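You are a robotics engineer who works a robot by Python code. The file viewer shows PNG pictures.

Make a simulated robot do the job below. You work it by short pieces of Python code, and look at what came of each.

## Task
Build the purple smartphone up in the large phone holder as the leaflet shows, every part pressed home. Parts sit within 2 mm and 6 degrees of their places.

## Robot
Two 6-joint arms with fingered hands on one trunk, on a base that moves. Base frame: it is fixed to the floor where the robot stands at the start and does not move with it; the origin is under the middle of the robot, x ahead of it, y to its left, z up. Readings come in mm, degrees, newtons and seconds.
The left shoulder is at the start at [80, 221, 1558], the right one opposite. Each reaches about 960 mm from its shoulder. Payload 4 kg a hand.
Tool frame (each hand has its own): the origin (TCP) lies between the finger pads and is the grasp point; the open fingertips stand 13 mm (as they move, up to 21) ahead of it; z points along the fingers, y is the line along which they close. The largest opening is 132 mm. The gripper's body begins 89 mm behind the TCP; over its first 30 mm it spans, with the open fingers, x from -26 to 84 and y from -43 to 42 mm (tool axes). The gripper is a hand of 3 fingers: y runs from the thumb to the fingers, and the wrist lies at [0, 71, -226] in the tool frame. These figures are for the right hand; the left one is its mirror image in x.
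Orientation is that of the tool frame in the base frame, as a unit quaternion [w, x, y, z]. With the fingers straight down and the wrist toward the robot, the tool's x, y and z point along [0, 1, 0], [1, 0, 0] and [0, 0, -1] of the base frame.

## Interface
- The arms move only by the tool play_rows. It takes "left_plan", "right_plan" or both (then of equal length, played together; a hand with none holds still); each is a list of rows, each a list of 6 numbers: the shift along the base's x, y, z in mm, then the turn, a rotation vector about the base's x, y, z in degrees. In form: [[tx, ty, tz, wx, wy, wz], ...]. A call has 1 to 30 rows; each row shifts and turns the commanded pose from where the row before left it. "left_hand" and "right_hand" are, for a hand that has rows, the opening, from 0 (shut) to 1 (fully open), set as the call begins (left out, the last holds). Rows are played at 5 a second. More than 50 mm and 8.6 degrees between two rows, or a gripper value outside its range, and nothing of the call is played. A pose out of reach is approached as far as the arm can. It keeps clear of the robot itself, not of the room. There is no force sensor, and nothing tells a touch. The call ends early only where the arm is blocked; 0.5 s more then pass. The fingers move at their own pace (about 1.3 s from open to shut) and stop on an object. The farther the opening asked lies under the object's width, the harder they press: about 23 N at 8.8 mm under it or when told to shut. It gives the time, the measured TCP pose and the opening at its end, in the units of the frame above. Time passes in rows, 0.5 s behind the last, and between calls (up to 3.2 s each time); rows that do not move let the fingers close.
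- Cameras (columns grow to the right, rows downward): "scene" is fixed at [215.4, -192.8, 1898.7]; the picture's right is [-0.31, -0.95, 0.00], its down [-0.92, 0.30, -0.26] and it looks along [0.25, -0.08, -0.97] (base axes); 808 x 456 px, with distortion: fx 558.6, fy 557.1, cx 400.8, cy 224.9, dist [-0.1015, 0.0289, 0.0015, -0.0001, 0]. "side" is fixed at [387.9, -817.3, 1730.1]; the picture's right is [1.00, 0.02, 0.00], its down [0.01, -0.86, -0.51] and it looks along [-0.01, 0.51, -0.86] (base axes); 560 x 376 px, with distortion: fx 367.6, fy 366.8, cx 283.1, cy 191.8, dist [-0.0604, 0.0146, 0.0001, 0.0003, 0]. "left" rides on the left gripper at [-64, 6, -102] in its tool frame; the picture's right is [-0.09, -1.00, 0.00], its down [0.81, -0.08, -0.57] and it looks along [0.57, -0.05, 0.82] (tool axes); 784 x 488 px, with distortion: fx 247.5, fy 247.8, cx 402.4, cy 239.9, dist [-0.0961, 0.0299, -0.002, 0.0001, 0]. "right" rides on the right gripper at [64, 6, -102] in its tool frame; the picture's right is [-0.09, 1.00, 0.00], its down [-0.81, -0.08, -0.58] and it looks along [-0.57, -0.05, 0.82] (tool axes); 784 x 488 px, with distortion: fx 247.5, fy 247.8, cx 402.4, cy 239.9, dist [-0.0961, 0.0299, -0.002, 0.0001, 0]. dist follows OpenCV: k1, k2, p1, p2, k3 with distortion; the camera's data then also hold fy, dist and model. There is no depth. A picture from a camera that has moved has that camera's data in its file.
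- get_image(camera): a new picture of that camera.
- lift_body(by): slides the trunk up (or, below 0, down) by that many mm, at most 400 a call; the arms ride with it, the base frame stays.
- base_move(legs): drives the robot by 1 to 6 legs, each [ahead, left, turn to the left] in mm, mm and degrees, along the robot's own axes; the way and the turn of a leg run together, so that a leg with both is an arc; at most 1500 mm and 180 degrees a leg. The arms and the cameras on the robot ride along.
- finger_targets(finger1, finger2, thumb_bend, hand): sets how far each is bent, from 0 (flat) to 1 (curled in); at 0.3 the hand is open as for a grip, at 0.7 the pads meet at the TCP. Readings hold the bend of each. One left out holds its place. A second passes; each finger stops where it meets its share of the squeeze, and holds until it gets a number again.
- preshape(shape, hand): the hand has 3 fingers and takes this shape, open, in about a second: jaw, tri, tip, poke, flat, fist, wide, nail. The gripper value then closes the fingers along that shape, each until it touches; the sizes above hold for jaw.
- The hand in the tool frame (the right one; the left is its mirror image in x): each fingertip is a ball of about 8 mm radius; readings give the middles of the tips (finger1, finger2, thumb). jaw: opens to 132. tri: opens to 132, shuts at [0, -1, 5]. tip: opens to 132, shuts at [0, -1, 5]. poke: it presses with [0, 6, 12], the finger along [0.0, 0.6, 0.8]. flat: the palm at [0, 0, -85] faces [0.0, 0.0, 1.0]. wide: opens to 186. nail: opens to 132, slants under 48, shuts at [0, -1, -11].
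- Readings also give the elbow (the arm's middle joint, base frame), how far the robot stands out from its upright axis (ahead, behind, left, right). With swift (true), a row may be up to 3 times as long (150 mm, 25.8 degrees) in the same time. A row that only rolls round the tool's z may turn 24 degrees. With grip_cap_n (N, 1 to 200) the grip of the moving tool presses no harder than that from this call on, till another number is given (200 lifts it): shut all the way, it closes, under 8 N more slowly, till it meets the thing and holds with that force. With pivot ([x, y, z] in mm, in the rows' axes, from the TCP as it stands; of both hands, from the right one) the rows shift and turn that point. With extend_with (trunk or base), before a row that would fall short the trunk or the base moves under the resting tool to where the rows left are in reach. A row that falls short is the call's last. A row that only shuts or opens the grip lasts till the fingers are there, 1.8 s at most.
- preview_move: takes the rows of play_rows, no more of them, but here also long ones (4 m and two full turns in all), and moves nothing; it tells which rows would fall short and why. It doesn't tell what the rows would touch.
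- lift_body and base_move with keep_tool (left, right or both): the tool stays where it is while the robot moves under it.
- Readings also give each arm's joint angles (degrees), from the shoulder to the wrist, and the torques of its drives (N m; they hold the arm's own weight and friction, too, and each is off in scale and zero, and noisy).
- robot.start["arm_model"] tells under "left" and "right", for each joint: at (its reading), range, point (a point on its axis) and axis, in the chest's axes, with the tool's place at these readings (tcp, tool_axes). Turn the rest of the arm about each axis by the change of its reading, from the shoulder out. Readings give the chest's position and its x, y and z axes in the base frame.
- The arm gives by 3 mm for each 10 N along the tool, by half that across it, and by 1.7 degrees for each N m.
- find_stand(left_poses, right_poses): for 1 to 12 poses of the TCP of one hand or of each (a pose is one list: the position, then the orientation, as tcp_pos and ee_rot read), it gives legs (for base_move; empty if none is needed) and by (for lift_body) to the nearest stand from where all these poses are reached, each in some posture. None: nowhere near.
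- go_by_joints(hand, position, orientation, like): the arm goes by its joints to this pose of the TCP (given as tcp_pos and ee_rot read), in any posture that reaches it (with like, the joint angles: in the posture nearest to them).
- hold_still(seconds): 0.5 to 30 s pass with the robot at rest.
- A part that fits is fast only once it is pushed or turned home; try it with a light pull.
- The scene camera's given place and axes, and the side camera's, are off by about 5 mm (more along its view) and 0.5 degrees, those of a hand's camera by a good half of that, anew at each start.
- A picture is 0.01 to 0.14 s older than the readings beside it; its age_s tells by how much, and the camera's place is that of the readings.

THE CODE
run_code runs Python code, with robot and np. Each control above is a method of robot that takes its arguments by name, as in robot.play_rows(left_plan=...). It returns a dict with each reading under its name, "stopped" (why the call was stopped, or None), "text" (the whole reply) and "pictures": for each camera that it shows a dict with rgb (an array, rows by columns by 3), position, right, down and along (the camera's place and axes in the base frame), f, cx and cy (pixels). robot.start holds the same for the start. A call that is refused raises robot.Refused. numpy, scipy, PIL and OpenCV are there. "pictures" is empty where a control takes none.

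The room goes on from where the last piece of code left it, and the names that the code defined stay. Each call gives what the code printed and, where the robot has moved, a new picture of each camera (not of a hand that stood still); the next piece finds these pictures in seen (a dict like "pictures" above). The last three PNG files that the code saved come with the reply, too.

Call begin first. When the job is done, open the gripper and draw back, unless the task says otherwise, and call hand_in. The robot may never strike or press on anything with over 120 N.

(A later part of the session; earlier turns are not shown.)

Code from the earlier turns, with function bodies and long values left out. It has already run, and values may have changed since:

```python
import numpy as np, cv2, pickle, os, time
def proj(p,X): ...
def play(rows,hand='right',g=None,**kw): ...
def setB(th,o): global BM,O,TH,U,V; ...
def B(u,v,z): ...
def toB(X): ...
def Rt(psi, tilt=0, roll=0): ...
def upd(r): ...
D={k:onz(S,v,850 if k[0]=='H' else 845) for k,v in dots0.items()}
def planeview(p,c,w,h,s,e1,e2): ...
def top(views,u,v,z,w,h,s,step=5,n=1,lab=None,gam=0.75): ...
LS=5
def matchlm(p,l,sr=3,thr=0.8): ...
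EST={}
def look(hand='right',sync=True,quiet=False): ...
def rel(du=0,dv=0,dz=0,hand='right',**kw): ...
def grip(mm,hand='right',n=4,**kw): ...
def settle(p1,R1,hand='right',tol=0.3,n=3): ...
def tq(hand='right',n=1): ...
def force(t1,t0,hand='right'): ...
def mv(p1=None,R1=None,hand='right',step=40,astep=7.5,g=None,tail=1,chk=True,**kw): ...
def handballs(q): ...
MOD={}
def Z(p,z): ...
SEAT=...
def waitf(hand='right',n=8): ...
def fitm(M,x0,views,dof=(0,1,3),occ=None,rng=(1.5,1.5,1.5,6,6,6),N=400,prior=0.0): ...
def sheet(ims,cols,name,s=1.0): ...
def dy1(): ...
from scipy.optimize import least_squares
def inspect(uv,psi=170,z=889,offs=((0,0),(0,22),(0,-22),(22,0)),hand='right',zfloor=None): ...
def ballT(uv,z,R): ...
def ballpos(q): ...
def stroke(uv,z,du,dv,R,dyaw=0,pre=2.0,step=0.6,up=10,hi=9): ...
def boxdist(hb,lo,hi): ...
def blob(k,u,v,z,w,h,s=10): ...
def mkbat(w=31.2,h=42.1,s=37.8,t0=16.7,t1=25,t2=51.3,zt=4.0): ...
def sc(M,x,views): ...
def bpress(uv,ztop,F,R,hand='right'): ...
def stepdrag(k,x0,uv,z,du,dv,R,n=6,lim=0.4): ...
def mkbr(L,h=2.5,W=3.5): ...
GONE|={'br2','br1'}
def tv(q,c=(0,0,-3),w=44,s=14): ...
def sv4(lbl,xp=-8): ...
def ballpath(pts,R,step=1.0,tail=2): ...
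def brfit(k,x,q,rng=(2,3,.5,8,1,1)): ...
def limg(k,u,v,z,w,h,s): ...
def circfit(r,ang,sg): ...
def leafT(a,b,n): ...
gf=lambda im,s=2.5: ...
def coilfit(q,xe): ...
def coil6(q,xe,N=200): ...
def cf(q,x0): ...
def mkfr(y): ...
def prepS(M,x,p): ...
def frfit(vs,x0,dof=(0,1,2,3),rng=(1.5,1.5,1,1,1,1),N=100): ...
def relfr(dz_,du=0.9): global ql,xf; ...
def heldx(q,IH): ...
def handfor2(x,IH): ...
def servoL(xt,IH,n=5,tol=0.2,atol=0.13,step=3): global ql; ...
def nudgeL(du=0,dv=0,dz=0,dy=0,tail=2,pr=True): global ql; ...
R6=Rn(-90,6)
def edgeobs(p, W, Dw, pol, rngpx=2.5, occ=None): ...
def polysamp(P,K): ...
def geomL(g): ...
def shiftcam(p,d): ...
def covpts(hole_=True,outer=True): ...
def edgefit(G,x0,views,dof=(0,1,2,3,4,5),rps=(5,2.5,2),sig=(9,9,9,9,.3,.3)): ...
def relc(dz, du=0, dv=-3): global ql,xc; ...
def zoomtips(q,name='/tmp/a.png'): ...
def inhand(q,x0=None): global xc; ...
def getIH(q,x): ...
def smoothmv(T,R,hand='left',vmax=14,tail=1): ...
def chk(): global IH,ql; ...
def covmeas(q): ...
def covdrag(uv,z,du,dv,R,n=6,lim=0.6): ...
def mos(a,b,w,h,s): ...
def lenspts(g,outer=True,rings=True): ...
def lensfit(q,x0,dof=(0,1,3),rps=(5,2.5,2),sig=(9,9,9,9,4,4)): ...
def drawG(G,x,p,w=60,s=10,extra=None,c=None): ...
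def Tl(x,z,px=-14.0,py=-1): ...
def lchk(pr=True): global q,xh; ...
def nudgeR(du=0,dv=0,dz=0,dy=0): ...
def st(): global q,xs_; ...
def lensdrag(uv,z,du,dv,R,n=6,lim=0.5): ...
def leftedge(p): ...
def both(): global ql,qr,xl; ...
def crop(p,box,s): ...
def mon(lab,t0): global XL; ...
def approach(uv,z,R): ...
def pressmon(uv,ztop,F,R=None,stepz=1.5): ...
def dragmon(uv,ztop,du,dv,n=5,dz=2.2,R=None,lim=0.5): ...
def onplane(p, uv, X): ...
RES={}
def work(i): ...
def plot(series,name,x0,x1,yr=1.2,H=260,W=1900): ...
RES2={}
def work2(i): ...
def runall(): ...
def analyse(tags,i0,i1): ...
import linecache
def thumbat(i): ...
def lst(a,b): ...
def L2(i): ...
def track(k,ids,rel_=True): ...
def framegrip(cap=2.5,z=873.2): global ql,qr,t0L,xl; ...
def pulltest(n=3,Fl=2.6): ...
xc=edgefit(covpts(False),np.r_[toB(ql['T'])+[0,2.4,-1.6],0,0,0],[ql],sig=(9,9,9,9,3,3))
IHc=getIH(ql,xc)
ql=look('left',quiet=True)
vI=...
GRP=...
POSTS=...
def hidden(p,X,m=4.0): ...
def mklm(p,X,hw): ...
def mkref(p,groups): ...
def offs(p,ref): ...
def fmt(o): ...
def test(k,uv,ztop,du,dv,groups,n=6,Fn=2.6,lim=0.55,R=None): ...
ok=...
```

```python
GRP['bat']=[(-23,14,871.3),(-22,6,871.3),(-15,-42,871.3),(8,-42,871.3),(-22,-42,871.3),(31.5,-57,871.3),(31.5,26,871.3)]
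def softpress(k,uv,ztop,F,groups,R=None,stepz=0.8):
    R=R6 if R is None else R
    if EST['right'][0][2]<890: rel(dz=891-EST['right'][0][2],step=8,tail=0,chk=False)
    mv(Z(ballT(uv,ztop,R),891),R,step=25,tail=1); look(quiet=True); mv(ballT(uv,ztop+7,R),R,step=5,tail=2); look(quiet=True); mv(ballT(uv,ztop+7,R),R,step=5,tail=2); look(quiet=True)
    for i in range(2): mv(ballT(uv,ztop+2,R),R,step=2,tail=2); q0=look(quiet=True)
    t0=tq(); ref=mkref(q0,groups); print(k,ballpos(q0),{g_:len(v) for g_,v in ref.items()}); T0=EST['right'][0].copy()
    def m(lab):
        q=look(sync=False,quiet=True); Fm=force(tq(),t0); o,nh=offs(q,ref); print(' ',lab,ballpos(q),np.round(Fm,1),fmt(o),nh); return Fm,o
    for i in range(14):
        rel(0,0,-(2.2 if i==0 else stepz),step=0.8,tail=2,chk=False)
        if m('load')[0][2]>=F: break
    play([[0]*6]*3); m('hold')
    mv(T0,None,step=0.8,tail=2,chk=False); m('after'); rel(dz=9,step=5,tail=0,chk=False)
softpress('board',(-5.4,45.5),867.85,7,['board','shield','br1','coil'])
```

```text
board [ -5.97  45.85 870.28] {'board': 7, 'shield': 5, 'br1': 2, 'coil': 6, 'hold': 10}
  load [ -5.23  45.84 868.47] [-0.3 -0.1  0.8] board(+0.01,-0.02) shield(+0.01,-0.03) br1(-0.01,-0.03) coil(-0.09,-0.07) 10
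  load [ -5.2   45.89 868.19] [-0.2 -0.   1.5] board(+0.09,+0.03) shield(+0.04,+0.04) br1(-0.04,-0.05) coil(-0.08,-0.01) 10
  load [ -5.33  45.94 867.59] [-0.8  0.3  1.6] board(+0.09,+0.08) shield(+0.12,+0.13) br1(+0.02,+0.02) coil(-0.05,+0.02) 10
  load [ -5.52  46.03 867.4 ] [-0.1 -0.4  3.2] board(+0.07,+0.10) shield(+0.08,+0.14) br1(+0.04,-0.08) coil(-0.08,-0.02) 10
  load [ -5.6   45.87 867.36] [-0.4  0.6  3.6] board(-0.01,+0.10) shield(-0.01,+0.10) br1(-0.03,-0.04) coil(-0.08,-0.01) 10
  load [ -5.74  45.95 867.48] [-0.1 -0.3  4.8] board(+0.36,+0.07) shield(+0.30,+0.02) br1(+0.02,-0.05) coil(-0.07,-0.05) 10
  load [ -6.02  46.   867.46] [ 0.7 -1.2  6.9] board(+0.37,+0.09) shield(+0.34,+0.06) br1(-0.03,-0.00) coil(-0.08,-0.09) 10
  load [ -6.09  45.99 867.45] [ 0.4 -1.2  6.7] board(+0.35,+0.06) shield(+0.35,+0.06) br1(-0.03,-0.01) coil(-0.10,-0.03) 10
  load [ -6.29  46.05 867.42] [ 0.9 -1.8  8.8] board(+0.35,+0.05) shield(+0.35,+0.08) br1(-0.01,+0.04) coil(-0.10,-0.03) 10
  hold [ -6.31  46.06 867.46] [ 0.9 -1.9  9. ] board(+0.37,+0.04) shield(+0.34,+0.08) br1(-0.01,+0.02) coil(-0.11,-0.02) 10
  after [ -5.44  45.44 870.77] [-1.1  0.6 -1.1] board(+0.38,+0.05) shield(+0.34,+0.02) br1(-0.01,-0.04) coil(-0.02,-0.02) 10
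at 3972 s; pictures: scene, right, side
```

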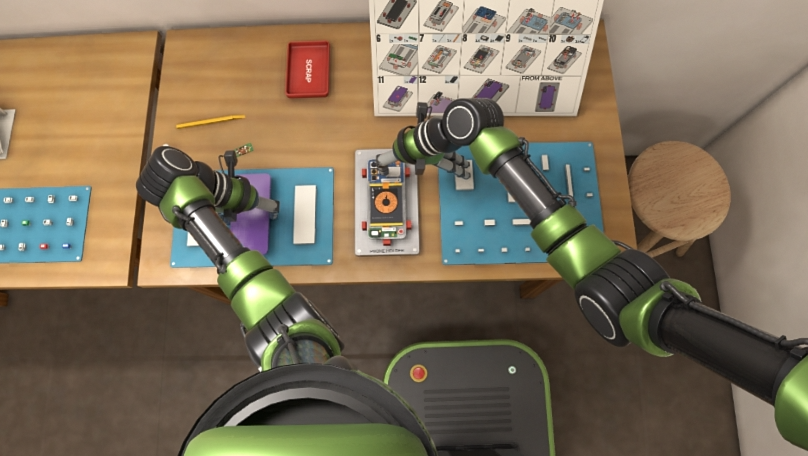

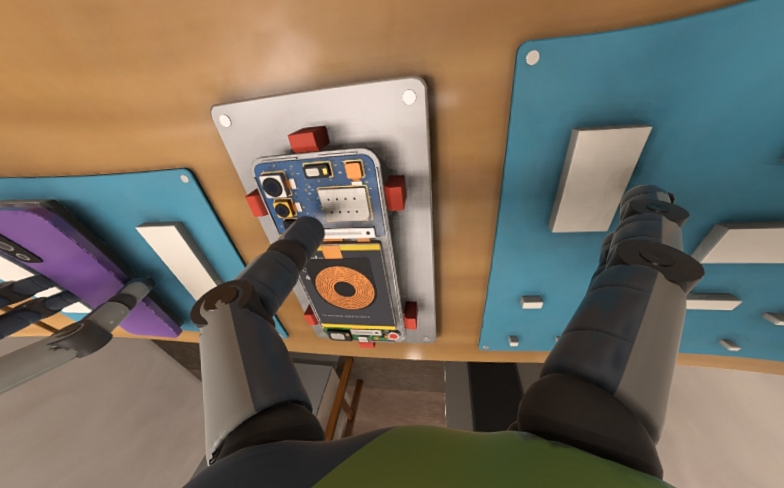

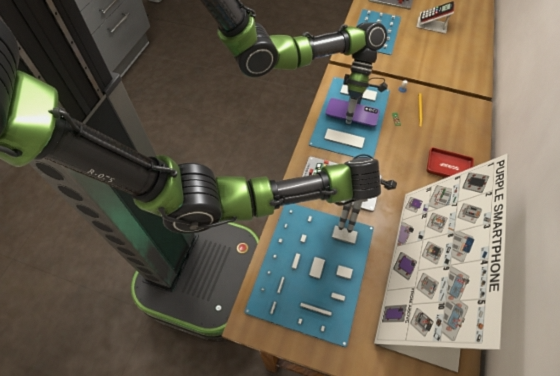

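```python
GT=['board','shield','cam1','cam2','cam3','fcam','ear','br1','flex','coax']; GM=['coil','bat']; GB=['sub','br2','spk','vib','flex','coax','bat']
GRP['cam2']=[(-13.5,52.3,868.8),(-22.3,52.2,871.9)]; GRP['cam3']=[(-14.5,40.3,868.8),(-18.5,43.5,870.8)]
REF=[mkref(vI[0],GT),mkref(vI[3],GM),mkref(vI[4],GB)]
def survey():
    global vS
    rel(dz=max(0,893-EST['right'][0][2]),step=8,tail=0,chk=False)
    vS=inspect((0,50),psi=-90,z=890,offs=((0,0),))+inspect((0,-15),psi=-90,z=890,offs=((0,0),))+inspect((0,-66),psi=-90,z=890,offs=((0,0),))
    for p,r in zip(vS,REF): o,nh=offs(p,r); print(p['id'],nh,fmt(o))
survey()
sheet([top(vS[0],0,52,868.5,84,64,11,step=5),top(vI[0],0,52,868.5,84,64,11,step=5)],2,'/tmp/a.png')
```

```text
2273 10 board(+0.00,+0.03) shield(+0.03,+0.01) cam1(+0.02,+0.01) cam2(+0.03,-0.02) cam3(-0.03,+0.07) fcam(-0.03,+0.02) ear(+0.02,-0.03) br1(+0.06,+0.05) flex(+0.02,+0.08) coax(-0.02,-0.02)
2274 6 coil(+0.07,+0.03) bat(+0.01,+0.01)
2275 6 sub(-0.12,+0.03) br2(-0.13,+0.01) spk(-0.04,+0.04) vib(-0.06,-0.02) flex(-0.11,-0.00) coax(+0.02,+0.02) bat(-0.04,-0.02)
at 3976 s; pictures: scene, right, side, a.png
```

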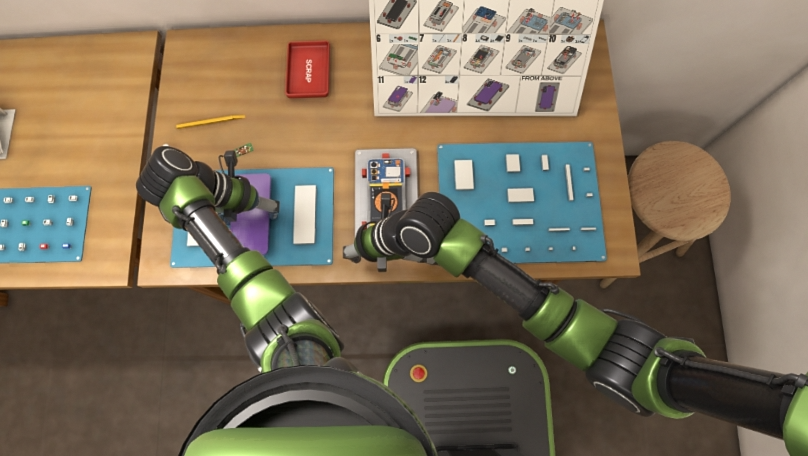

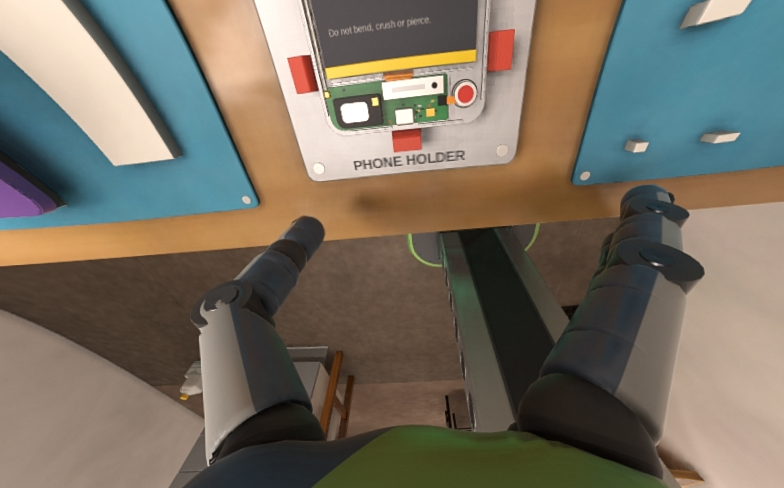

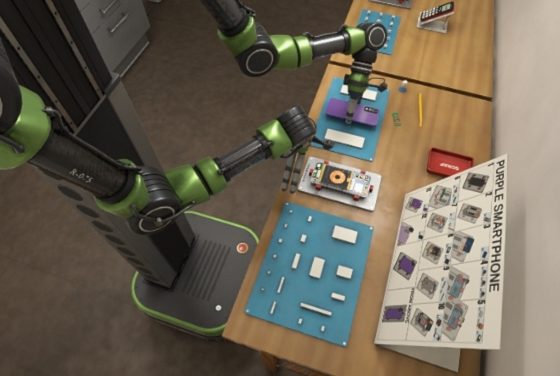

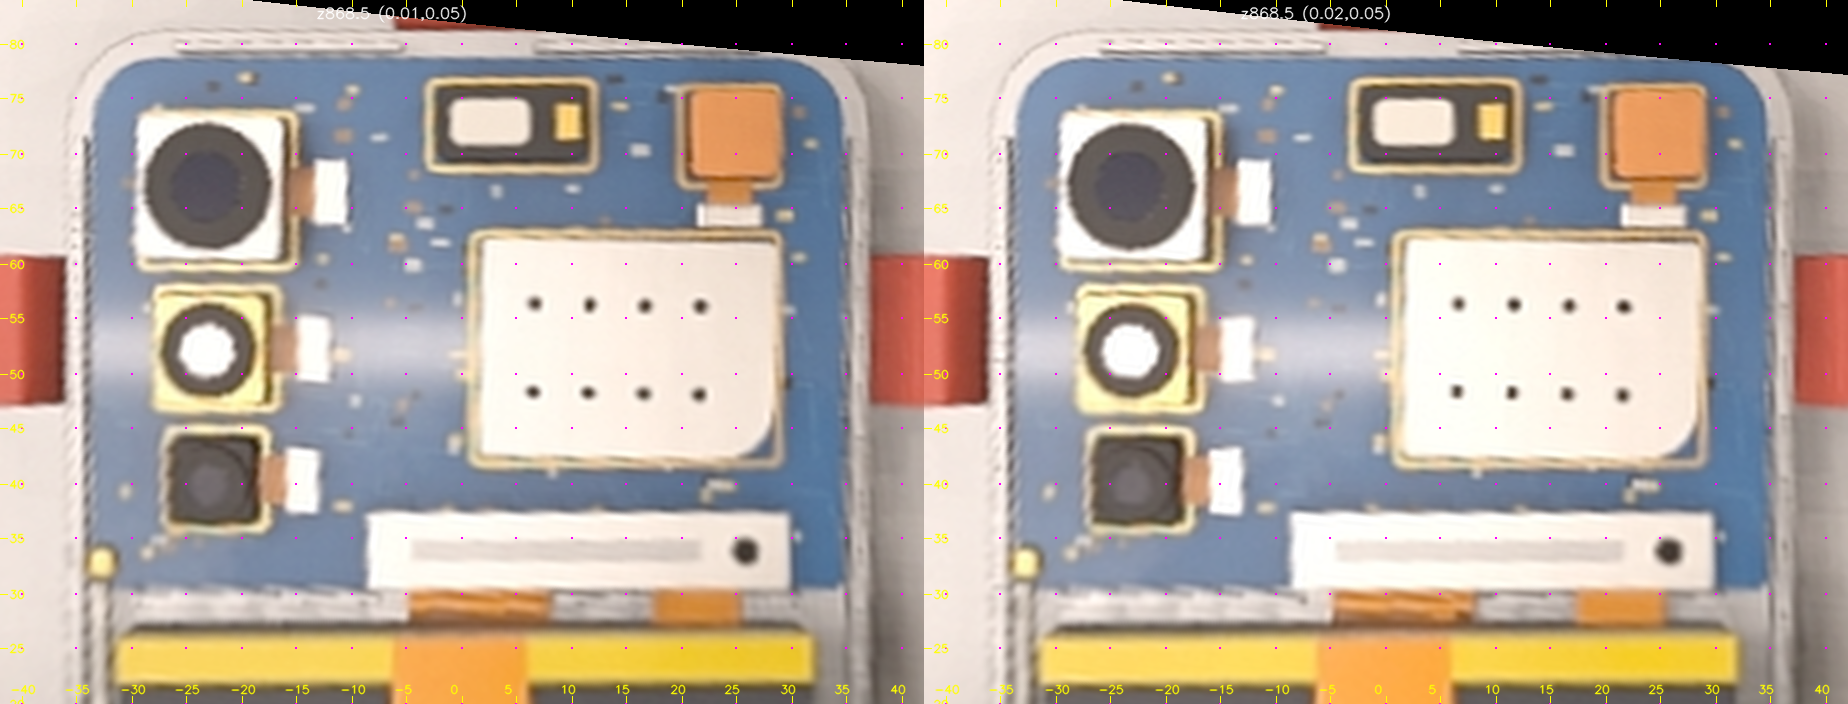

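```python
prs=[(1341,1342),(1361,1362),(1378,1379),(2273,2275)]
ims=[top(L2(a),0.5,29,868.4,24,12,19,step=2,lab=str(a)) for a,b in prs]+[top(L2(b),0.5,-60,868.4,24,12,19,step=2,lab=str(b)) for a,b in prs]
sheet(ims,4,'/tmp/a.png')
for a,b in [(1327,1328),(1334,1335),(1341,1342),(1361,1362),(1364,1365),(1371,1372),(1378,1379)]:
    x=fitm(MOD['flex'],np.r_[SEAT['flex'][:3],-1,0,0],[L2(a),L2(b)],occ='own',rng=(1,1,.5,1,1,1),N=60); print(a,np.round(x[:4],2),fitm.score)
pre=[i for i in range(2250,2273)]
p0=L2(2261); r0=mkref(p0,['board','flex','coax','br1','ear','fcam','cam1']); print(toB(p0['T']),{k:len(v) for k,v in r0.items()})
for i in (2262,2266,2270,2272): print(i,fmt(offs(L2(i),r0)[0]))
```

```text
1327 [  0.46 -15.54 866.8   -1.32] (0.45, 275)
1334 [  0.46 -15.52 866.8   -1.28] (0.45, 275)
1341 [  0.47 -15.52 866.8   -1.31] (0.45, 276)
1361 [  0.4  -15.53 866.8   -1.49] (0.48, 278)
1364 [  0.42 -15.53 866.8   -1.54] (0.48, 281)
1371 [  0.38 -15.54 866.8   -1.44] (0.48, 278)
1378 [  0.37 -15.54 866.8   -1.41] (0.48, 281)
[ 49.68  45.74 877.24] {'board': 7, 'flex': 1, 'coax': 0, 'br1': 2, 'ear': 1, 'fcam': 2, 'cam1': 2, 'hold': 10}
2262 board(+0.00,-0.03) flex(-0.06,-0.15) coax(--) br1(-0.02,-0.05) ear(-0.00,-0.04) fcam(-0.05,-0.03) cam1(+0.01,-0.07)
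2266 board(-0.00,+0.10) flex(-0.01,+0.02) coax(--) br1(-0.02,-0.03) ear(-0.02,+0.09) fcam(-0.08,+0.11) cam1(+0.01,+0.09)
2270 board(+0.35,+0.05) flex(-0.09,+0.05) coax(--) br1(-0.01,+0.03) ear(+0.37,+0.02) fcam(+0.34,+0.03) cam1(+0.36,+0.06)
2272 board(+0.37,+0.06) flex(+0.04,-0.01) coax(--) br1(-0.01,-0.01) ear(+0.35,+0.10) fcam(+0.32,+0.05) cam1(+0.36,+0.08)
at 3976 s; pictures: a.png
```

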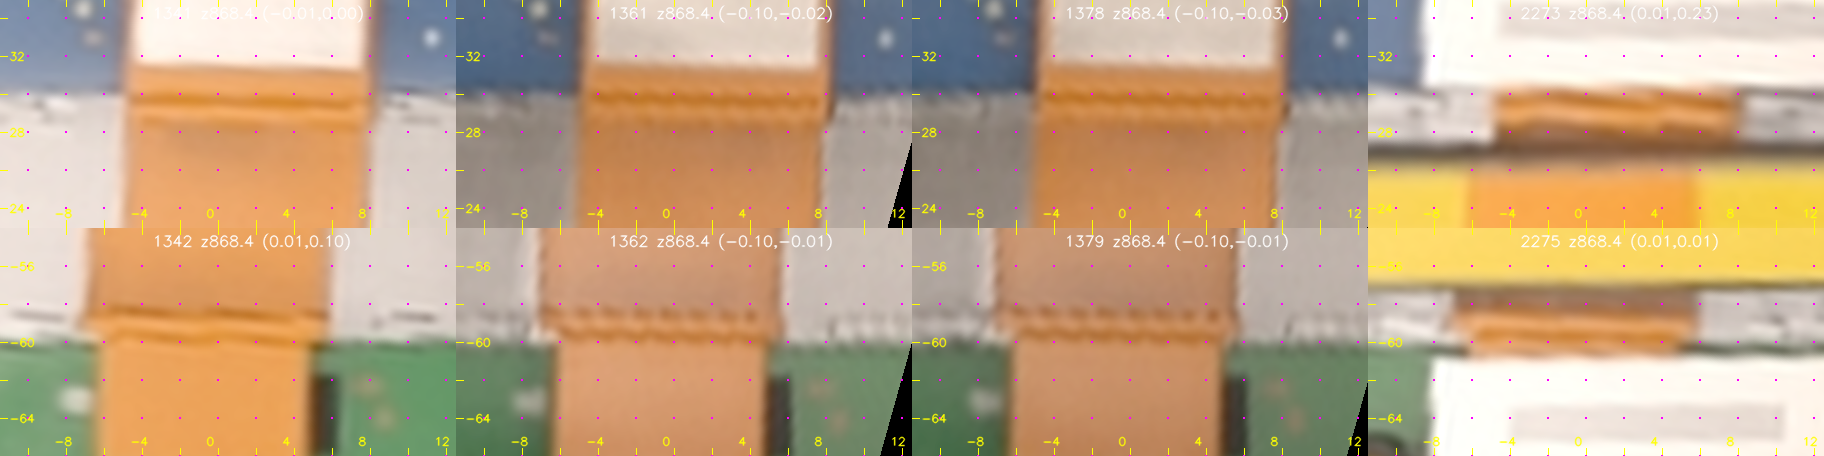

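```python
ii=[i for i,o in RES.items() if 'mid' in o and o['n']>=4 and o['sig'][:2].max()<0.2 and i in RES2 and RES2[i]]
d=np.array([RES[i]['mid'][0] for i in ii]); t=np.array([(RES2[i]['C'][:2]-[0,-15])/(RES2[i]['C'][2]-867) for i in ii])
so=least_squares(lambda y:(d-y[:2]+y[2]*t).ravel(),np.zeros(3),loss='soft_l1',f_scale=0.1); r=so.fun.reshape(-1,2); print(so.x,len(ii))
plot([('chassis',list(zip(ii,r))),('tangent',list(zip(ii,t)))],'/tmp/a.png',200,1440,H=400,yr=1.0)
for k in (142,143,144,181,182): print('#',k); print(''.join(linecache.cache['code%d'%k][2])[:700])
```

```text
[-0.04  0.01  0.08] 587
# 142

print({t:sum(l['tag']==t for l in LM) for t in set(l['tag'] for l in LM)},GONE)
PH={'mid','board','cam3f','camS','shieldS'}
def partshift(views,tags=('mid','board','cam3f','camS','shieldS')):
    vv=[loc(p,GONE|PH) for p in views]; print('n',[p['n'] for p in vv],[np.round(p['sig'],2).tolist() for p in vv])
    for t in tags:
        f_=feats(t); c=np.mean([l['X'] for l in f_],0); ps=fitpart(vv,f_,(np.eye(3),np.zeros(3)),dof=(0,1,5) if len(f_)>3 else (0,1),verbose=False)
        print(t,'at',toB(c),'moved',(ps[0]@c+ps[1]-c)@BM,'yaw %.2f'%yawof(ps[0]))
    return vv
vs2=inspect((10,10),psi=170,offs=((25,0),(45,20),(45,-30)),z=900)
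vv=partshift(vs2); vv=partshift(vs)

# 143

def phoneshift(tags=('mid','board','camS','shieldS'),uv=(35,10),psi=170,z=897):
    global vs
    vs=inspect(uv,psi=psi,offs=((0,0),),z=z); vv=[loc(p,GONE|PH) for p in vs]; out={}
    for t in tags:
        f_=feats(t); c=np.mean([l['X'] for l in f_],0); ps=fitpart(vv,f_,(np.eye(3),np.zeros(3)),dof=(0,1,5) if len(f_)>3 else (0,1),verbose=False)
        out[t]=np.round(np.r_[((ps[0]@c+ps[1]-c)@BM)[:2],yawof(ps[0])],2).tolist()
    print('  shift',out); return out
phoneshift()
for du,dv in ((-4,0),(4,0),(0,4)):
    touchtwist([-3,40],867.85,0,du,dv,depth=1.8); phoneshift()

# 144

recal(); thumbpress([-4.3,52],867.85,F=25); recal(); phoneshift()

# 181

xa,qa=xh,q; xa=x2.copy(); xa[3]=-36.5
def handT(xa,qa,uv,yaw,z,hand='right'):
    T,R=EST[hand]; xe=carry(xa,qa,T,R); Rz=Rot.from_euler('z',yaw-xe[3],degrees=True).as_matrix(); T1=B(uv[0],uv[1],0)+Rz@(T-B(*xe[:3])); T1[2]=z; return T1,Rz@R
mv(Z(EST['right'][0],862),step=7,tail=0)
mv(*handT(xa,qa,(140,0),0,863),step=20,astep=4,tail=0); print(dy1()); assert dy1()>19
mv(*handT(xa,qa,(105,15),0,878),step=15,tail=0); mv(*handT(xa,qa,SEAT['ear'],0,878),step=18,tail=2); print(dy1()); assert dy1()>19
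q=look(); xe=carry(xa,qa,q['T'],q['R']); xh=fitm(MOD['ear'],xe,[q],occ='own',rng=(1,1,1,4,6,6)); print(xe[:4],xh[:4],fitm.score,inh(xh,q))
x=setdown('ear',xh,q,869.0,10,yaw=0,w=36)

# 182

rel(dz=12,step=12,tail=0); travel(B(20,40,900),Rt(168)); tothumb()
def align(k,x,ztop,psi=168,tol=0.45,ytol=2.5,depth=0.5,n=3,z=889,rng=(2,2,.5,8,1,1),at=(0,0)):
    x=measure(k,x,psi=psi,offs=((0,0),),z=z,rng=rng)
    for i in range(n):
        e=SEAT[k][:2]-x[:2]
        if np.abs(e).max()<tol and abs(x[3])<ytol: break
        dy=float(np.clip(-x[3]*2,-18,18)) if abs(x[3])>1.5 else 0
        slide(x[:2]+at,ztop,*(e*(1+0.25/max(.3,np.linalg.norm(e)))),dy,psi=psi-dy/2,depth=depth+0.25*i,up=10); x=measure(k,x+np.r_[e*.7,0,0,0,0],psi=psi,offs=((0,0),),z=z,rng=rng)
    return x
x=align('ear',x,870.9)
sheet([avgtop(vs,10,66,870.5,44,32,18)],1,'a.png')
at 3976 s; pictures: a.png
```

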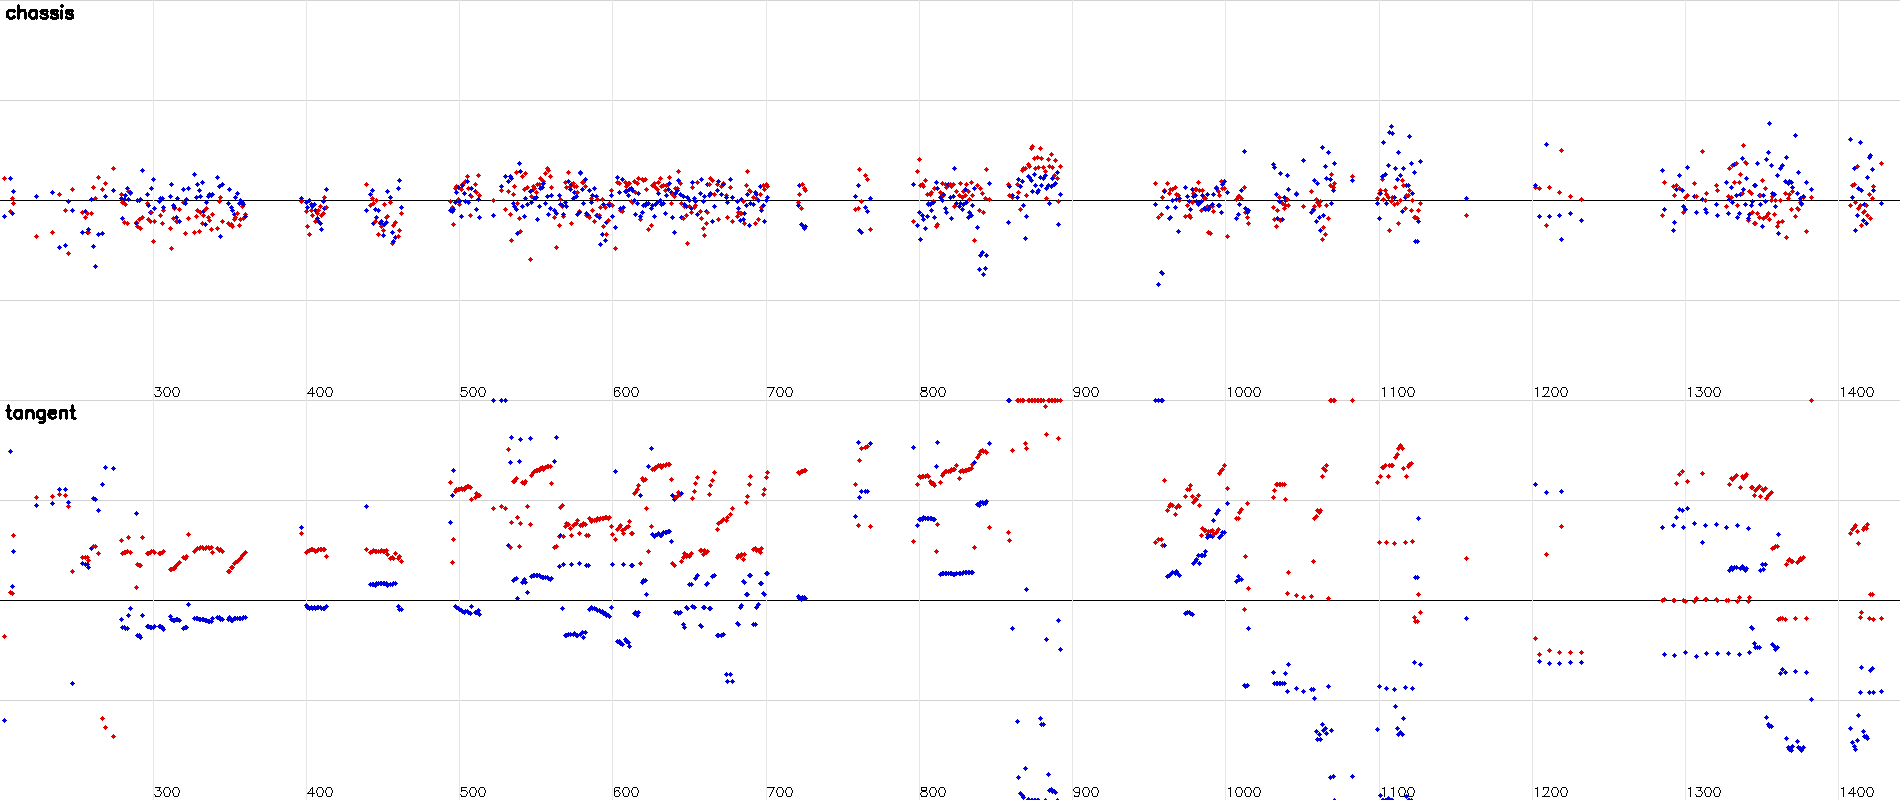

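```python
def ltest(k,uv,ztop,du,dv,groups,n=4,Fn=1.6,lim=0.45,R=None):
    R=R6 if R is None else R
    if EST['right'][0][2]<890: rel(dz=891-EST['right'][0][2],step=8,tail=0,chk=False)
    mv(Z(ballT(uv,ztop,R),891),R,step=25,tail=1); look(quiet=True); mv(ballT(uv,ztop+6,R),R,step=5,tail=1); look(quiet=True)
    for i in range(2): mv(ballT(uv,ztop+2.3,R),R,step=3,tail=2); q0=look(quiet=True)
    rel(0,0,-0.7,step=0.7,tail=2,chk=False); q0=look(quiet=True,sync=False)
    t0=tq(); ref=mkref(q0,groups); print(k,ballpos(q0),{g_:len(v) for g_,v in ref.items()}); T0=EST['right'][0]+[0,0,0.7]
    def m(lab):
        q=look(sync=False,quiet=True); F=force(tq(),t0); o,nh=offs(q,ref); print(' ',lab,ballpos(q),np.round(F,1),fmt(o),nh); return F,o
    rel(0,0,-1.2,step=0.6,tail=2,chk=False); F=force(tq(),t0)
    for i in range(8):
        if F[2]>=Fn: break
        rel(0,0,-0.35,step=0.5,tail=2,chk=False); F=force(tq(),t0)
    m('down'); ok=True
    for i in range(n):
        rel(du,dv,0,step=0.5,tail=1,chk=False); F,o=m('drag')
        if any(v is not None and np.abs(v).max()>lim for v in o.values()): print('  MOVES'); ok=False; break
    rel(dz=T0[2]-EST['right'][0][2],step=1.0,tail=0,chk=False); mv(T0,None,step=3,tail=2,chk=False); m('after'); rel(dz=8,step=8,tail=0,chk=False); return ok
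ok=ltest('coil',(-3,-14),872.0,-0.8,0,['coil','bat'])
if ok: ok=ltest('br2',(4,-64.2),870.2,-0.8,0,['br2','sub','flex'])
if ok: ok=ltest('spk',(-21,-71.3),871.1,-0.8,0,['spk','sub'])
if ok: ok=ltest('vib',(28.8,-69),869.9,-0.7,0,['vib','sub','br2'])
```

```text
coil [ -3.39 -13.85 873.99] {'coil': 6, 'bat': 5, 'hold': 8}
  down [ -3.43 -14.03 871.98] [-0.1  0.2  1.6] coil(-0.07,-0.08) bat(-0.06,-0.05) 8
  drag [ -3.39 -14.04 871.93] [-0.3  0.3  1.5] coil(-0.07,-0.04) bat(-0.03,-0.05) 8
  drag [ -4.15 -13.84 872.1 ] [ 1.4 -0.2  2.9] coil(-0.01,+0.01) bat(-0.04,-0.02) 8
  drag [ -5.05 -13.98 872.11] [ 0.9 -0.1  2.3] coil(+0.06,-0.04) bat(+0.01,-0.01) 8
  drag [ -5.8  -13.97 871.95] [ 1.2 -0.2  2.7] coil(+0.07,+0.03) bat(+0.10,-0.01) 8
  after [ -3.54 -14.64 874.03] [-0.3  0.1 -0.4] coil(+0.03,-0.05) bat(+0.06,-0.01) 8
br2 [  4.04 -64.47 871.27] {'br2': 1, 'sub': 1, 'flex': 1, 'hold': 5}
  down [  4.25 -64.52 870.39] [0.3 0.2 1.8] br2(-0.39,+0.02) sub(-0.14,+0.01) flex(-0.07,-0.05) 5
  drag [  3.71 -64.62 870.27] [1.4 0.  2.5] br2(-0.12,-0.04) sub(-0.03,-0.00) flex(-0.13,-0.02) 5
  drag [  2.76 -64.68 870.24] [ 1.2 -0.1  2.6] br2(-0.12,+0.07) sub(+0.09,+0.02) flex(+0.05,+0.04) 5
  drag [  2.   -64.69 870.33] [ 1.4 -0.2  2.4] br2(-0.05,+0.22) sub(+0.04,+0.02) flex(-0.03,+0.07) 5
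  drag [  0.82 -64.89 870.25] [ 1.1 -0.2  2.4] br2(-0.27,+0.21) sub(+0.15,+0.02) flex(-0.03,+0.12) 5
  after [  4.26 -65.2  872.42] [-0.2 -0.1 -0.3] br2(+0.14,+0.13) sub(-0.24,+0.14) flex(-0.07,+0.11) 5
spk [-21.27 -71.97 872.13] {'spk': 0, 'sub': 5, 'hold': 5}
  down [-20.85 -72.03 870.7 ] [-0.2  0.4  2. ] spk(--) sub(-0.04,+0.02) 5
  drag [-21.36 -71.98 870.88] [1.4 0.1 3.2] spk(--) sub(-0.04,-0.02) 5
  drag [-22.14 -72.1  870.92] [0.8 0.  2.4] spk(--) sub(+0.02,+0.03) 5
  drag [-23.03 -72.32 870.76] [0.8 0.1 2.3] spk(--) sub(+0.01,+0.09) 5
  drag [-23.75 -72.43 870.85] [ 1.  -0.   2.6] spk(--) sub(+0.02,+0.06) 5
  after [-20.73 -72.06 873.04] [-0.9  0.3 -1. ] spk(--) sub(+0.00,+0.01) 5
vib [ 28.41 -69.27 871.48] {'vib': 0, 'sub': 2, 'br2': 2, 'hold': 4}
  down [ 27.9  -69.2  869.98] [0.4 0.1 2.1] vib(--) sub(-0.17,-0.02) br2(-0.05,-0.04) 4
  drag [ 28.   -69.28 869.92] [-0.1  0.4  1.6] vib(--) sub(-0.23,-0.04) br2(-0.09,-0.03) 4
  drag [ 27.44 -69.22 870.05] [1.4 0.1 2.8] vib(--) sub(-0.31,-0.02) br2(-0.11,-0.07) 4
  drag [ 27.23 -69.36 869.82] [0.6 0.4 2. ] vib(--) sub(-0.25,+0.03) br2(-0.09,-0.05) 4
  drag [ 26.15 -70.12 868.89] [ 2.  -0.1  4.4] vib(--) sub(+0.15,+0.16) br2(+0.20,+0.09) 4
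  after [ 28.9  -69.75 871.91] [-0.7  0.2 -1.1] vib(--) sub(-0.12,+0.06) br2(-0.02,+0.10) 4
at 4032 s; pictures: scene, right, side
```

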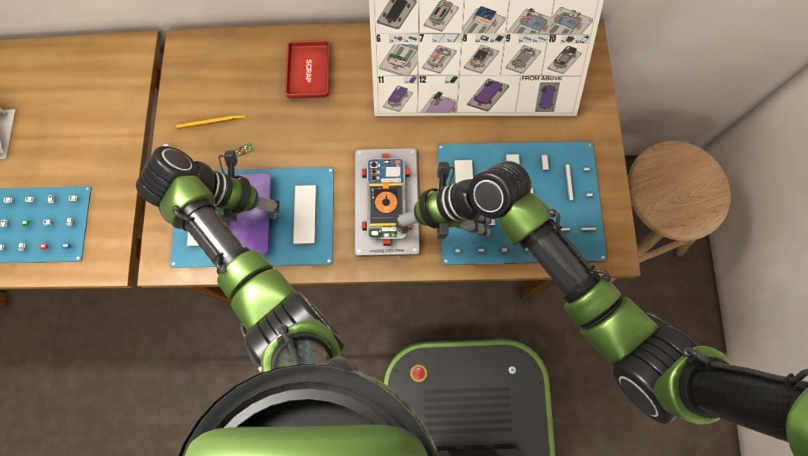

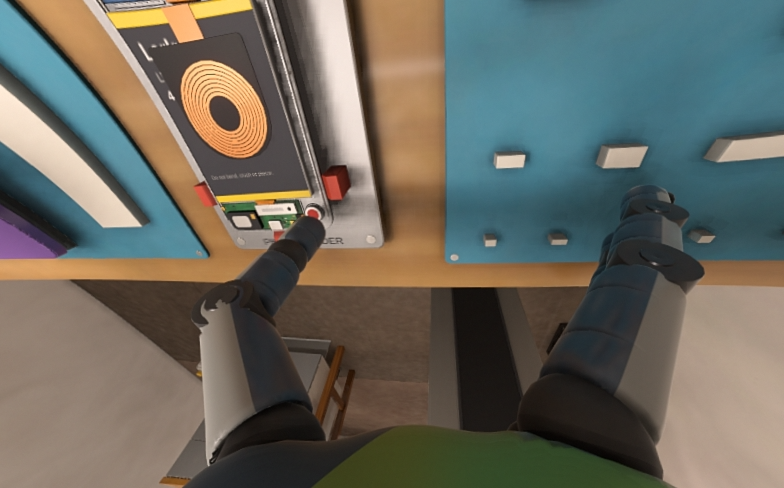

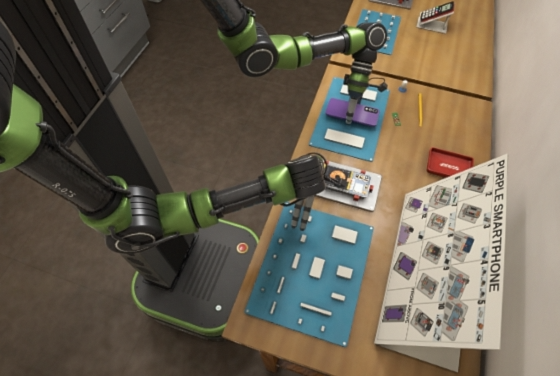

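```python
ok=ltest('br1',(12,34.2),870.1,-0.8,0,['br1','board','flex'])
if ok: ok=ltest('ear',(3.5,72.6),870.95,-0.7,0,['ear','board'],n=3)
if ok: ok=ltest('fcam',(25.5,71.7),870.65,-0.7,0,['fcam','board'],n=3)
survey()
sheet([top(vS[2],0,-66,868.5,84,36,11,step=5),top(vI[4],0,-66,868.5,84,36,11,step=5)],2,'/tmp/a.png')
```

```text
br1 [ 12.24  34.67 871.74] {'br1': 3, 'board': 10, 'flex': 0, 'hold': 10}
  down [ 11.44  34.69 870.33] [0.3 0.  2.4] br1(-0.01,+0.01) board(+0.00,+0.01) flex(--) 10
  drag [ 11.47  34.68 870.29] [-0.1  0.2  2. ] br1(-0.01,+0.03) board(+0.01,+0.02) flex(--) 10
  drag [ 10.62  34.71 870.36] [0.6 0.4 2.9] br1(-0.01,+0.03) board(+0.03,+0.01) flex(--) 10
  drag [  9.93  34.63 870.37] [1.  0.2 2.8] br1(+0.00,+0.07) board(+0.06,+0.00) flex(--) 10
  drag [  9.06  34.58 870.51] [1.  0.2 2.7] br1(-0.00,-0.00) board(+0.05,+0.03) flex(--) 10
  after [ 12.25  34.28 872.59] [-0.4  0.3 -0.1] br1(+0.00,+0.04) board(-0.01,+0.02) flex(--) 10
ear [  3.02  72.35 872.31] {'ear': 0, 'board': 5, 'hold': 6}
  down [  3.83  72.55 870.44] [ 0.3 -0.1  2.4] ear(--) board(+0.08,-0.11) 6
  drag [  3.3   72.58 870.44] [ 0.9 -0.1  2.9] ear(--) board(+0.07,-0.09) 6
  drag [  2.76  72.62 870.53] [ 1.2 -0.1  3.2] ear(--) board(+0.05,-0.10) 6
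  drag [  2.09  72.7  870.5 ] [0.9 0.1 2.2] ear(--) board(+0.03,-0.01) 6
  after [  3.42  72.66 873.04] [-0.1  0.3 -0.1] ear(--) board(+0.07,-0.08) 6
fcam [ 26.3   71.64 871.79] {'fcam': 0, 'board': 3, 'hold': 8}
  down [ 26.36  71.78 870.62] [-0.1 -0.1  1.7] fcam(--) board(+0.02,+0.09) 8
  drag [ 25.76  71.83 870.65] [ 0.9 -0.5  2.4] fcam(--) board(-0.01,+0.05) 8
  drag [ 25.1   72.   870.73] [ 1.4 -0.6  3.1] fcam(--) board(+0.02,+0.08) 8
  drag [ 24.88  71.98 870.62] [ 1.8 -0.5  3.3] fcam(--) board(-0.03,+0.05) 8
  after [ 26.4   71.79 872.85] [ 0.3 -0.1  0.4] fcam(--) board(+0.01,+0.12) 8
2351 10 board(+0.02,-0.02) shield(+0.03,-0.02) cam1(+0.03,-0.03) cam2(+0.01,-0.04) cam3(-0.02,+0.05) fcam(+0.02,-0.01) ear(+0.04,-0.05) br1(+0.06,-0.00) flex(+0.04,-0.04) coax(-0.02,-0.15)
2352 6 coil(+0.11,+0.04) bat(+0.09,+0.07)
2353 6 sub(-0.01,+0.06) br2(-0.05,+0.02) spk(+0.03,+0.07) vib(-0.05,-0.01) flex(-0.04,+0.02) coax(-0.00,+0.03) bat(-0.02,+0.00)
at 4079 s; pictures: scene, right, side, a.png
```

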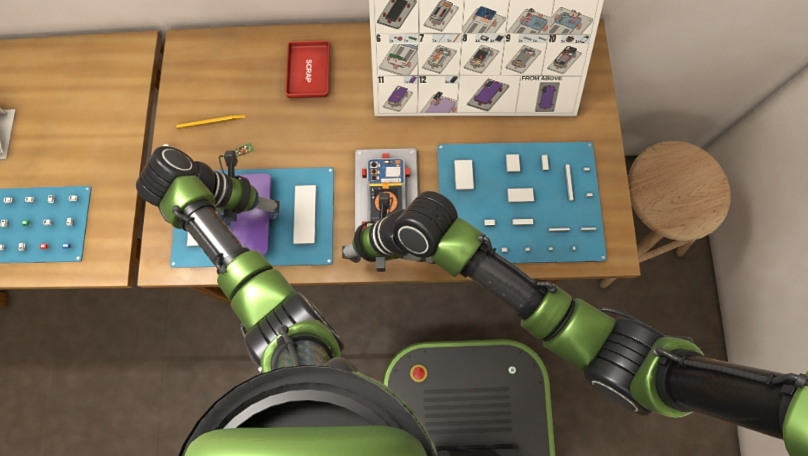

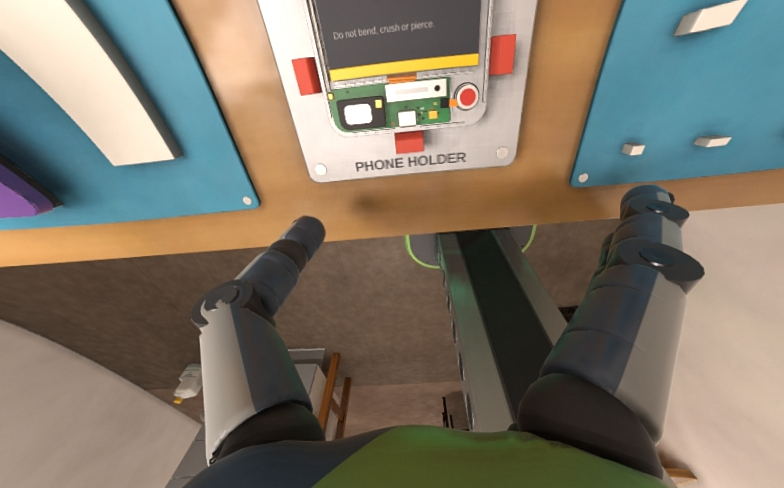

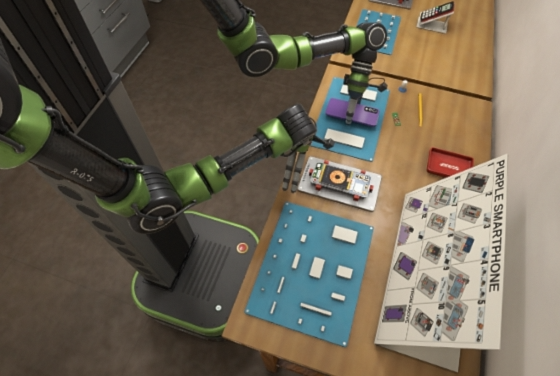

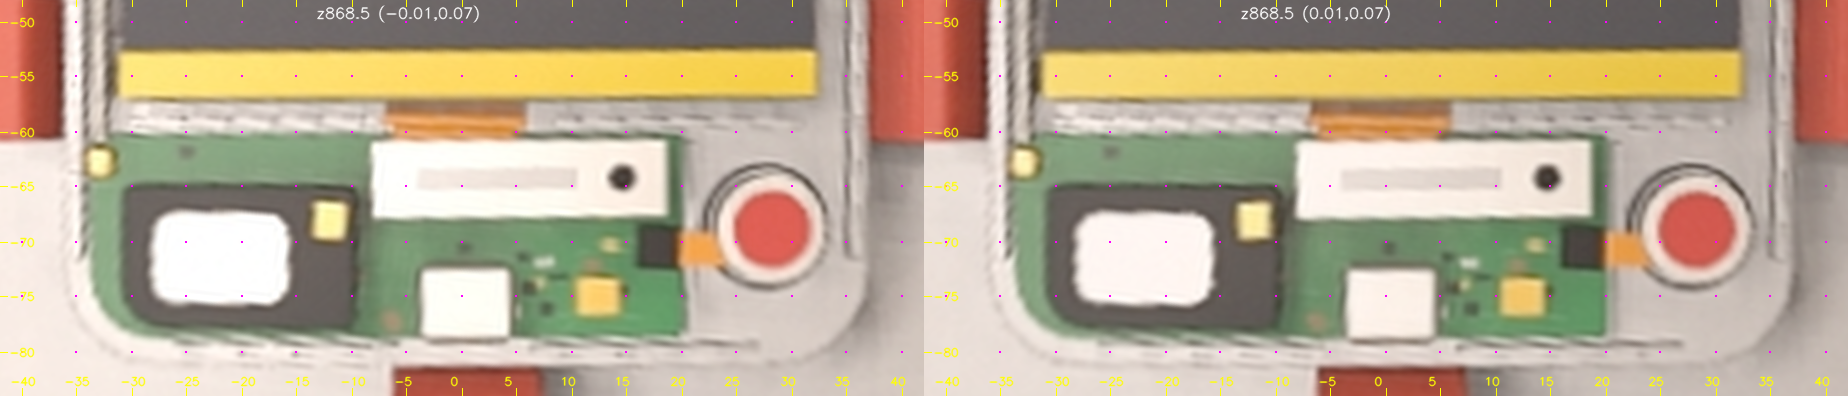

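```python
softpress('bat',(0.6,-46),871.3,6,['bat','coil','board'])
softpress('sub',(12.2,-75),868.3,6,['sub','br2','spk','vib'])
softpress('board',(-5.4,45.5),867.85,6,['board','shield','br1','coil'])
survey()
```

```text
bat [  0.23 -45.69 873.93] {'bat': 6, 'coil': 6, 'board': 3, 'hold': 6}
  load [  0.46 -45.9  871.3 ] [-0.   0.2  0. ] bat(+0.09,+0.02) coil(+0.07,-0.07) board(+0.17,-0.04) 6
  load [  0.44 -45.98 871.1 ] [ 0.7 -0.3  3.5] bat(-0.01,-0.00) coil(-0.02,-0.10) board(+0.05,-0.04) 6
  load [  0.62 -45.82 871.3 ] [ 0.6 -0.3  3.9] bat(+0.02,+0.08) coil(+0.01,+0.05) board(+0.17,+0.03) 6
  load [  0.75 -45.67 871.52] [ 1.  -0.8  5.9] bat(-0.01,+0.12) coil(+0.06,+0.11) board(+0.21,+0.11) 6
  load [  0.71 -45.74 871.37] [ 0.6 -0.7  5.4] bat(+0.04,+0.14) coil(+0.09,+0.11) board(+0.21,+0.11) 6
  load [  0.72 -45.82 871.17] [ 0.9 -1.1  7.4] bat(+0.09,+0.05) coil(+0.09,-0.02) board(+0.19,+0.02) 5
  hold [  0.66 -45.87 871.11] [ 0.7 -1.   7.2] bat(+0.01,+0.04) coil(+0.06,-0.02) board(+0.20,+0.01) 6
  after [  0.34 -46.06 873.31] [ 0.  -0.1 -0.1] bat(+0.06,+0.00) coil(+0.08,+0.00) board(+0.21,-0.04) 6
sub [ 12.05 -74.91 870.45] {'sub': 1, 'br2': 2, 'spk': 2, 'vib': 1, 'hold': 4}
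  load [ 12.08 -74.27 868.35] [ 0.6 -0.4  1.6] sub(-0.03,+0.07) br2(-0.02,-0.06) spk(+0.01,-0.03) vib(-0.11,-0.12) 4
  load [ 12.1  -74.39 867.99] [-0.1 -0.   1.3] sub(-0.07,+0.07) br2(+0.03,-0.04) spk(+0.02,+0.02) vib(-0.05,-0.11) 4
  load [ 12.13 -74.44 867.42] [ 0.3 -0.2  3.5] sub(-0.06,+0.11) br2(+0.02,+0.07) spk(+0.07,+0.14) vib(-0.05,-0.00) 4
  load [ 12.09 -74.34 867.52] [ 0.3 -0.   3.8] sub(-0.01,+0.10) br2(-0.02,+0.00) spk(+0.01,+0.08) vib(-0.07,-0.08) 4
  load [ 12.07 -74.33 867.54] [-0.1  0.1  3.5] sub(-0.13,+0.13) br2(-0.03,+0.00) spk(-0.03,+0.07) vib(-0.07,-0.08) 4
  load [ 11.88 -74.43 867.36] [ 0.1 -0.1  5.3] sub(+0.03,+0.11) br2(+0.02,-0.03) spk(+0.14,+0.09) vib(-0.10,-0.08) 4
  load [ 12.41 -74.38 867.11] [ 0.  -0.4  7.3] sub(+0.17,+0.09) br2(+0.00,-0.01) spk(+0.15,+0.02) vib(-0.13,-0.08) 3
  hold [ 12.44 -74.39 867.05] [-0.3 -0.3  6.8] sub(+0.16,+0.11) br2(+0.04,+0.05) spk(+0.11,+0.06) vib(-0.10,-0.03) 4
  after [ 11.9  -74.77 870.14] [-0.2 -0.  -0.4] sub(-0.03,+0.04) br2(-0.03,-0.04) spk(-0.02,+0.04) vib(-0.09,+0.02) 4
board [ -6.03  45.36 869.3 ] {'board': 7, 'shield': 5, 'br1': 2, 'coil': 6, 'hold': 10}
  load [ -6.1   45.37 868.08] [ 0.3 -0.5  2.2] board(-0.03,-0.00) shield(+0.00,+0.05) br1(-0.02,+0.06) coil(-0.03,-0.21) 10
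  load [ -6.12  45.33 867.66] [ 0.  -0.4  2.2] board(-0.01,+0.00) shield(-0.02,+0.00) br1(-0.02,+0.08) coil(-0.02,-0.12) 10
  load [ -6.13  45.38 867.63] [ 0.3 -0.7  4.2] board(-0.03,-0.03) shield(-0.01,-0.03) br1(+0.02,-0.03) coil(-0.04,-0.11) 10
  load [ -6.24  45.38 867.59] [ 0.4 -0.8  4.4] board(-0.00,-0.02) shield(-0.01,-0.03) br1(+0.04,-0.01) coil(-0.06,-0.10) 10
  load [ -6.45  45.43 867.49] [ 0.9 -1.1  6.4] board(+0.01,+0.02) shield(-0.00,-0.00) br1(-0.03,+0.07) coil(-0.07,-0.05) 10
  hold [ -6.55  45.46 867.49] [ 0.6 -1.   6.1] board(+0.00,+0.01) shield(-0.00,-0.01) br1(-0.02,+0.07) coil(-0.06,-0.04) 10
  after [ -5.78  45.29 869.6 ] [ 0.  -0.2  0.3] board(-0.01,-0.01) shield(-0.03,-0.01) br1(-0.03,+0.03) coil(-0.04,-0.16) 10
2393 10 board(+0.02,+0.04) shield(+0.01,+0.03) cam1(+0.02,+0.02) cam2(+0.01,+0.06) cam3(-0.04,-0.00) fcam(-0.06,+0.03) ear(+0.01,-0.01) br1(+0.05,+0.04) flex(+0.05,+0.03) coax(-0.01,-0.02)
2394 5 coil(+0.04,+0.10) bat(-0.05,+0.06)
2395 6 sub(-0.06,+0.01) br2(-0.10,-0.02) spk(-0.04,+0.05) vib(-0.07,-0.07) flex(-0.05,-0.00) coax(-0.03,+0.03) bat(-0.05,-0.02)
at 4125 s; pictures: scene, side
```

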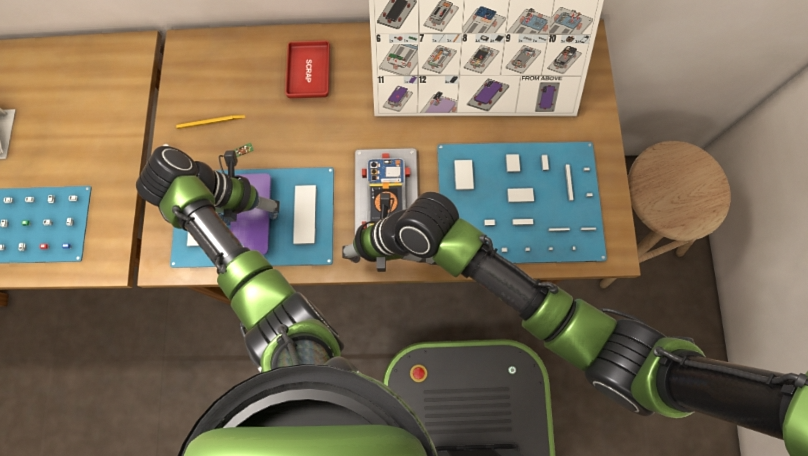

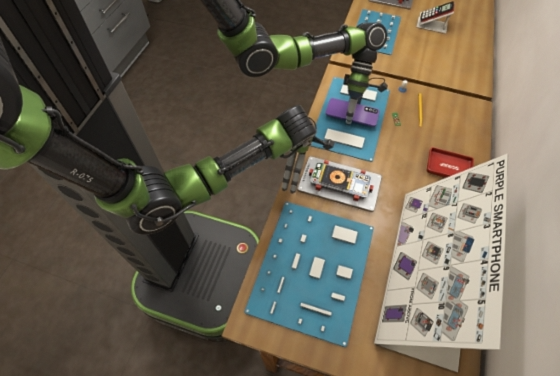

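```python
rel(0,0,15,step=8,tail=0); mv(B(0.5,-2,905),Rt(-90),step=25,tail=1); upd(robot.preshape(shape='jaw',hand='right')); grip(86,n=6,grip_cap_n=3); waitf(); look()
mv(B(0.5,-2,880),Rt(-90),step=8,tail=2); look(quiet=True); q0=settle(B(0.5,-2,870.9),Rt(-90),tol=0.45)
ref=mkref(q0,['board','shield','coil','bat']); print({k:len(v) for k,v in ref.items()}); t0=tq()
def mr(lab):
    q=look(sync=False,quiet=True); F=force(tq(),t0); o,nh=offs(q,ref); print(lab,np.round(toB(q['T']),2),q['gap'],np.round(F,1),fmt(o),nh); return F,o
grip(0,n=10,grip_cap_n=3); waitf(); t0=tq(); mr('shut'); up=0
for i in range(4):
    rel(0,0,0.7,step=0.4,tail=2,chk=False); up+=0.7; F,o=mr('pull')
    if F[2]<-3.2 or abs(o['coil'][1])>0.3: break
rel(0,0,-up,step=0.6,tail=2,chk=False); mr('back')
```

```text
jaw 86.5 [[12.0, 50.5, 3.8], [-12.4, 51.1, 4.3], [0.0, -51.8, 4.3]] [0.44, 0.44, 0.44]
look r 2396 T [  1.16  -2.78 905.  ] dev [ 0.66 -0.78  0.  ] rot [-0.17  0.18  0.29] n 7 sz 0.13
settle r 2398 T [  0.91  -2.27 870.89] err [ 0.41 -0.27 -0.01] rot [ 0.22 -0.   -0.16] n 8 it 0
{'board': 10, 'shield': 5, 'coil': 6, 'bat': 7, 'hold': 10}
jaw 71.8 [[11.7, 42.9, 4.9], [-11.1, 43.9, 5.0], [0.3, -45.1, 3.9]] [0.49, 0.48, 0.48]
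shut [  0.76  -2.24 870.76] 71.8 [0. 0. 0.] board(+0.03,+0.00) shield(+0.01,+0.01) coil(+0.05,+0.00) bat(+0.02,+0.09) 9
pull [  0.87  -2.17 871.39] 71.8 [-0.6  0.1 -1.1] board(+0.03,+0.03) shield(+0.01,+0.03) coil(-0.01,+0.06) bat(+0.04,+0.06) 10
pull [  0.6   -2.24 871.72] 71.8 [ 1.2 -0.1 -1.2] board(+0.02,+0.02) shield(-0.00,+0.04) coil(-0.00,+0.03) bat(+0.06,+0.01) 9
pull [  0.81  -1.6  872.62] 71.8 [ 0.1 -0.8 -2. ] board(+0.03,-0.00) shield(+0.02,+0.01) coil(+0.05,+0.01) bat(+0.09,+0.05) 9
pull [  0.51  -1.59 874.23] 71.1 [-0.1 -0.1 -0.6] board(+0.02,-0.01) shield(+0.00,+0.00) coil(+0.04,+0.00) bat(+0.03,+0.04) 8
back [  0.63  -1.42 873.08] 71.1 [-0.  -0.3  2.4] board(+0.01,+0.01) shield(+0.01,+0.03) coil(+0.04,-0.00) bat(+0.09,+0.06) 9
at 4143 s; pictures: scene, right, side
```

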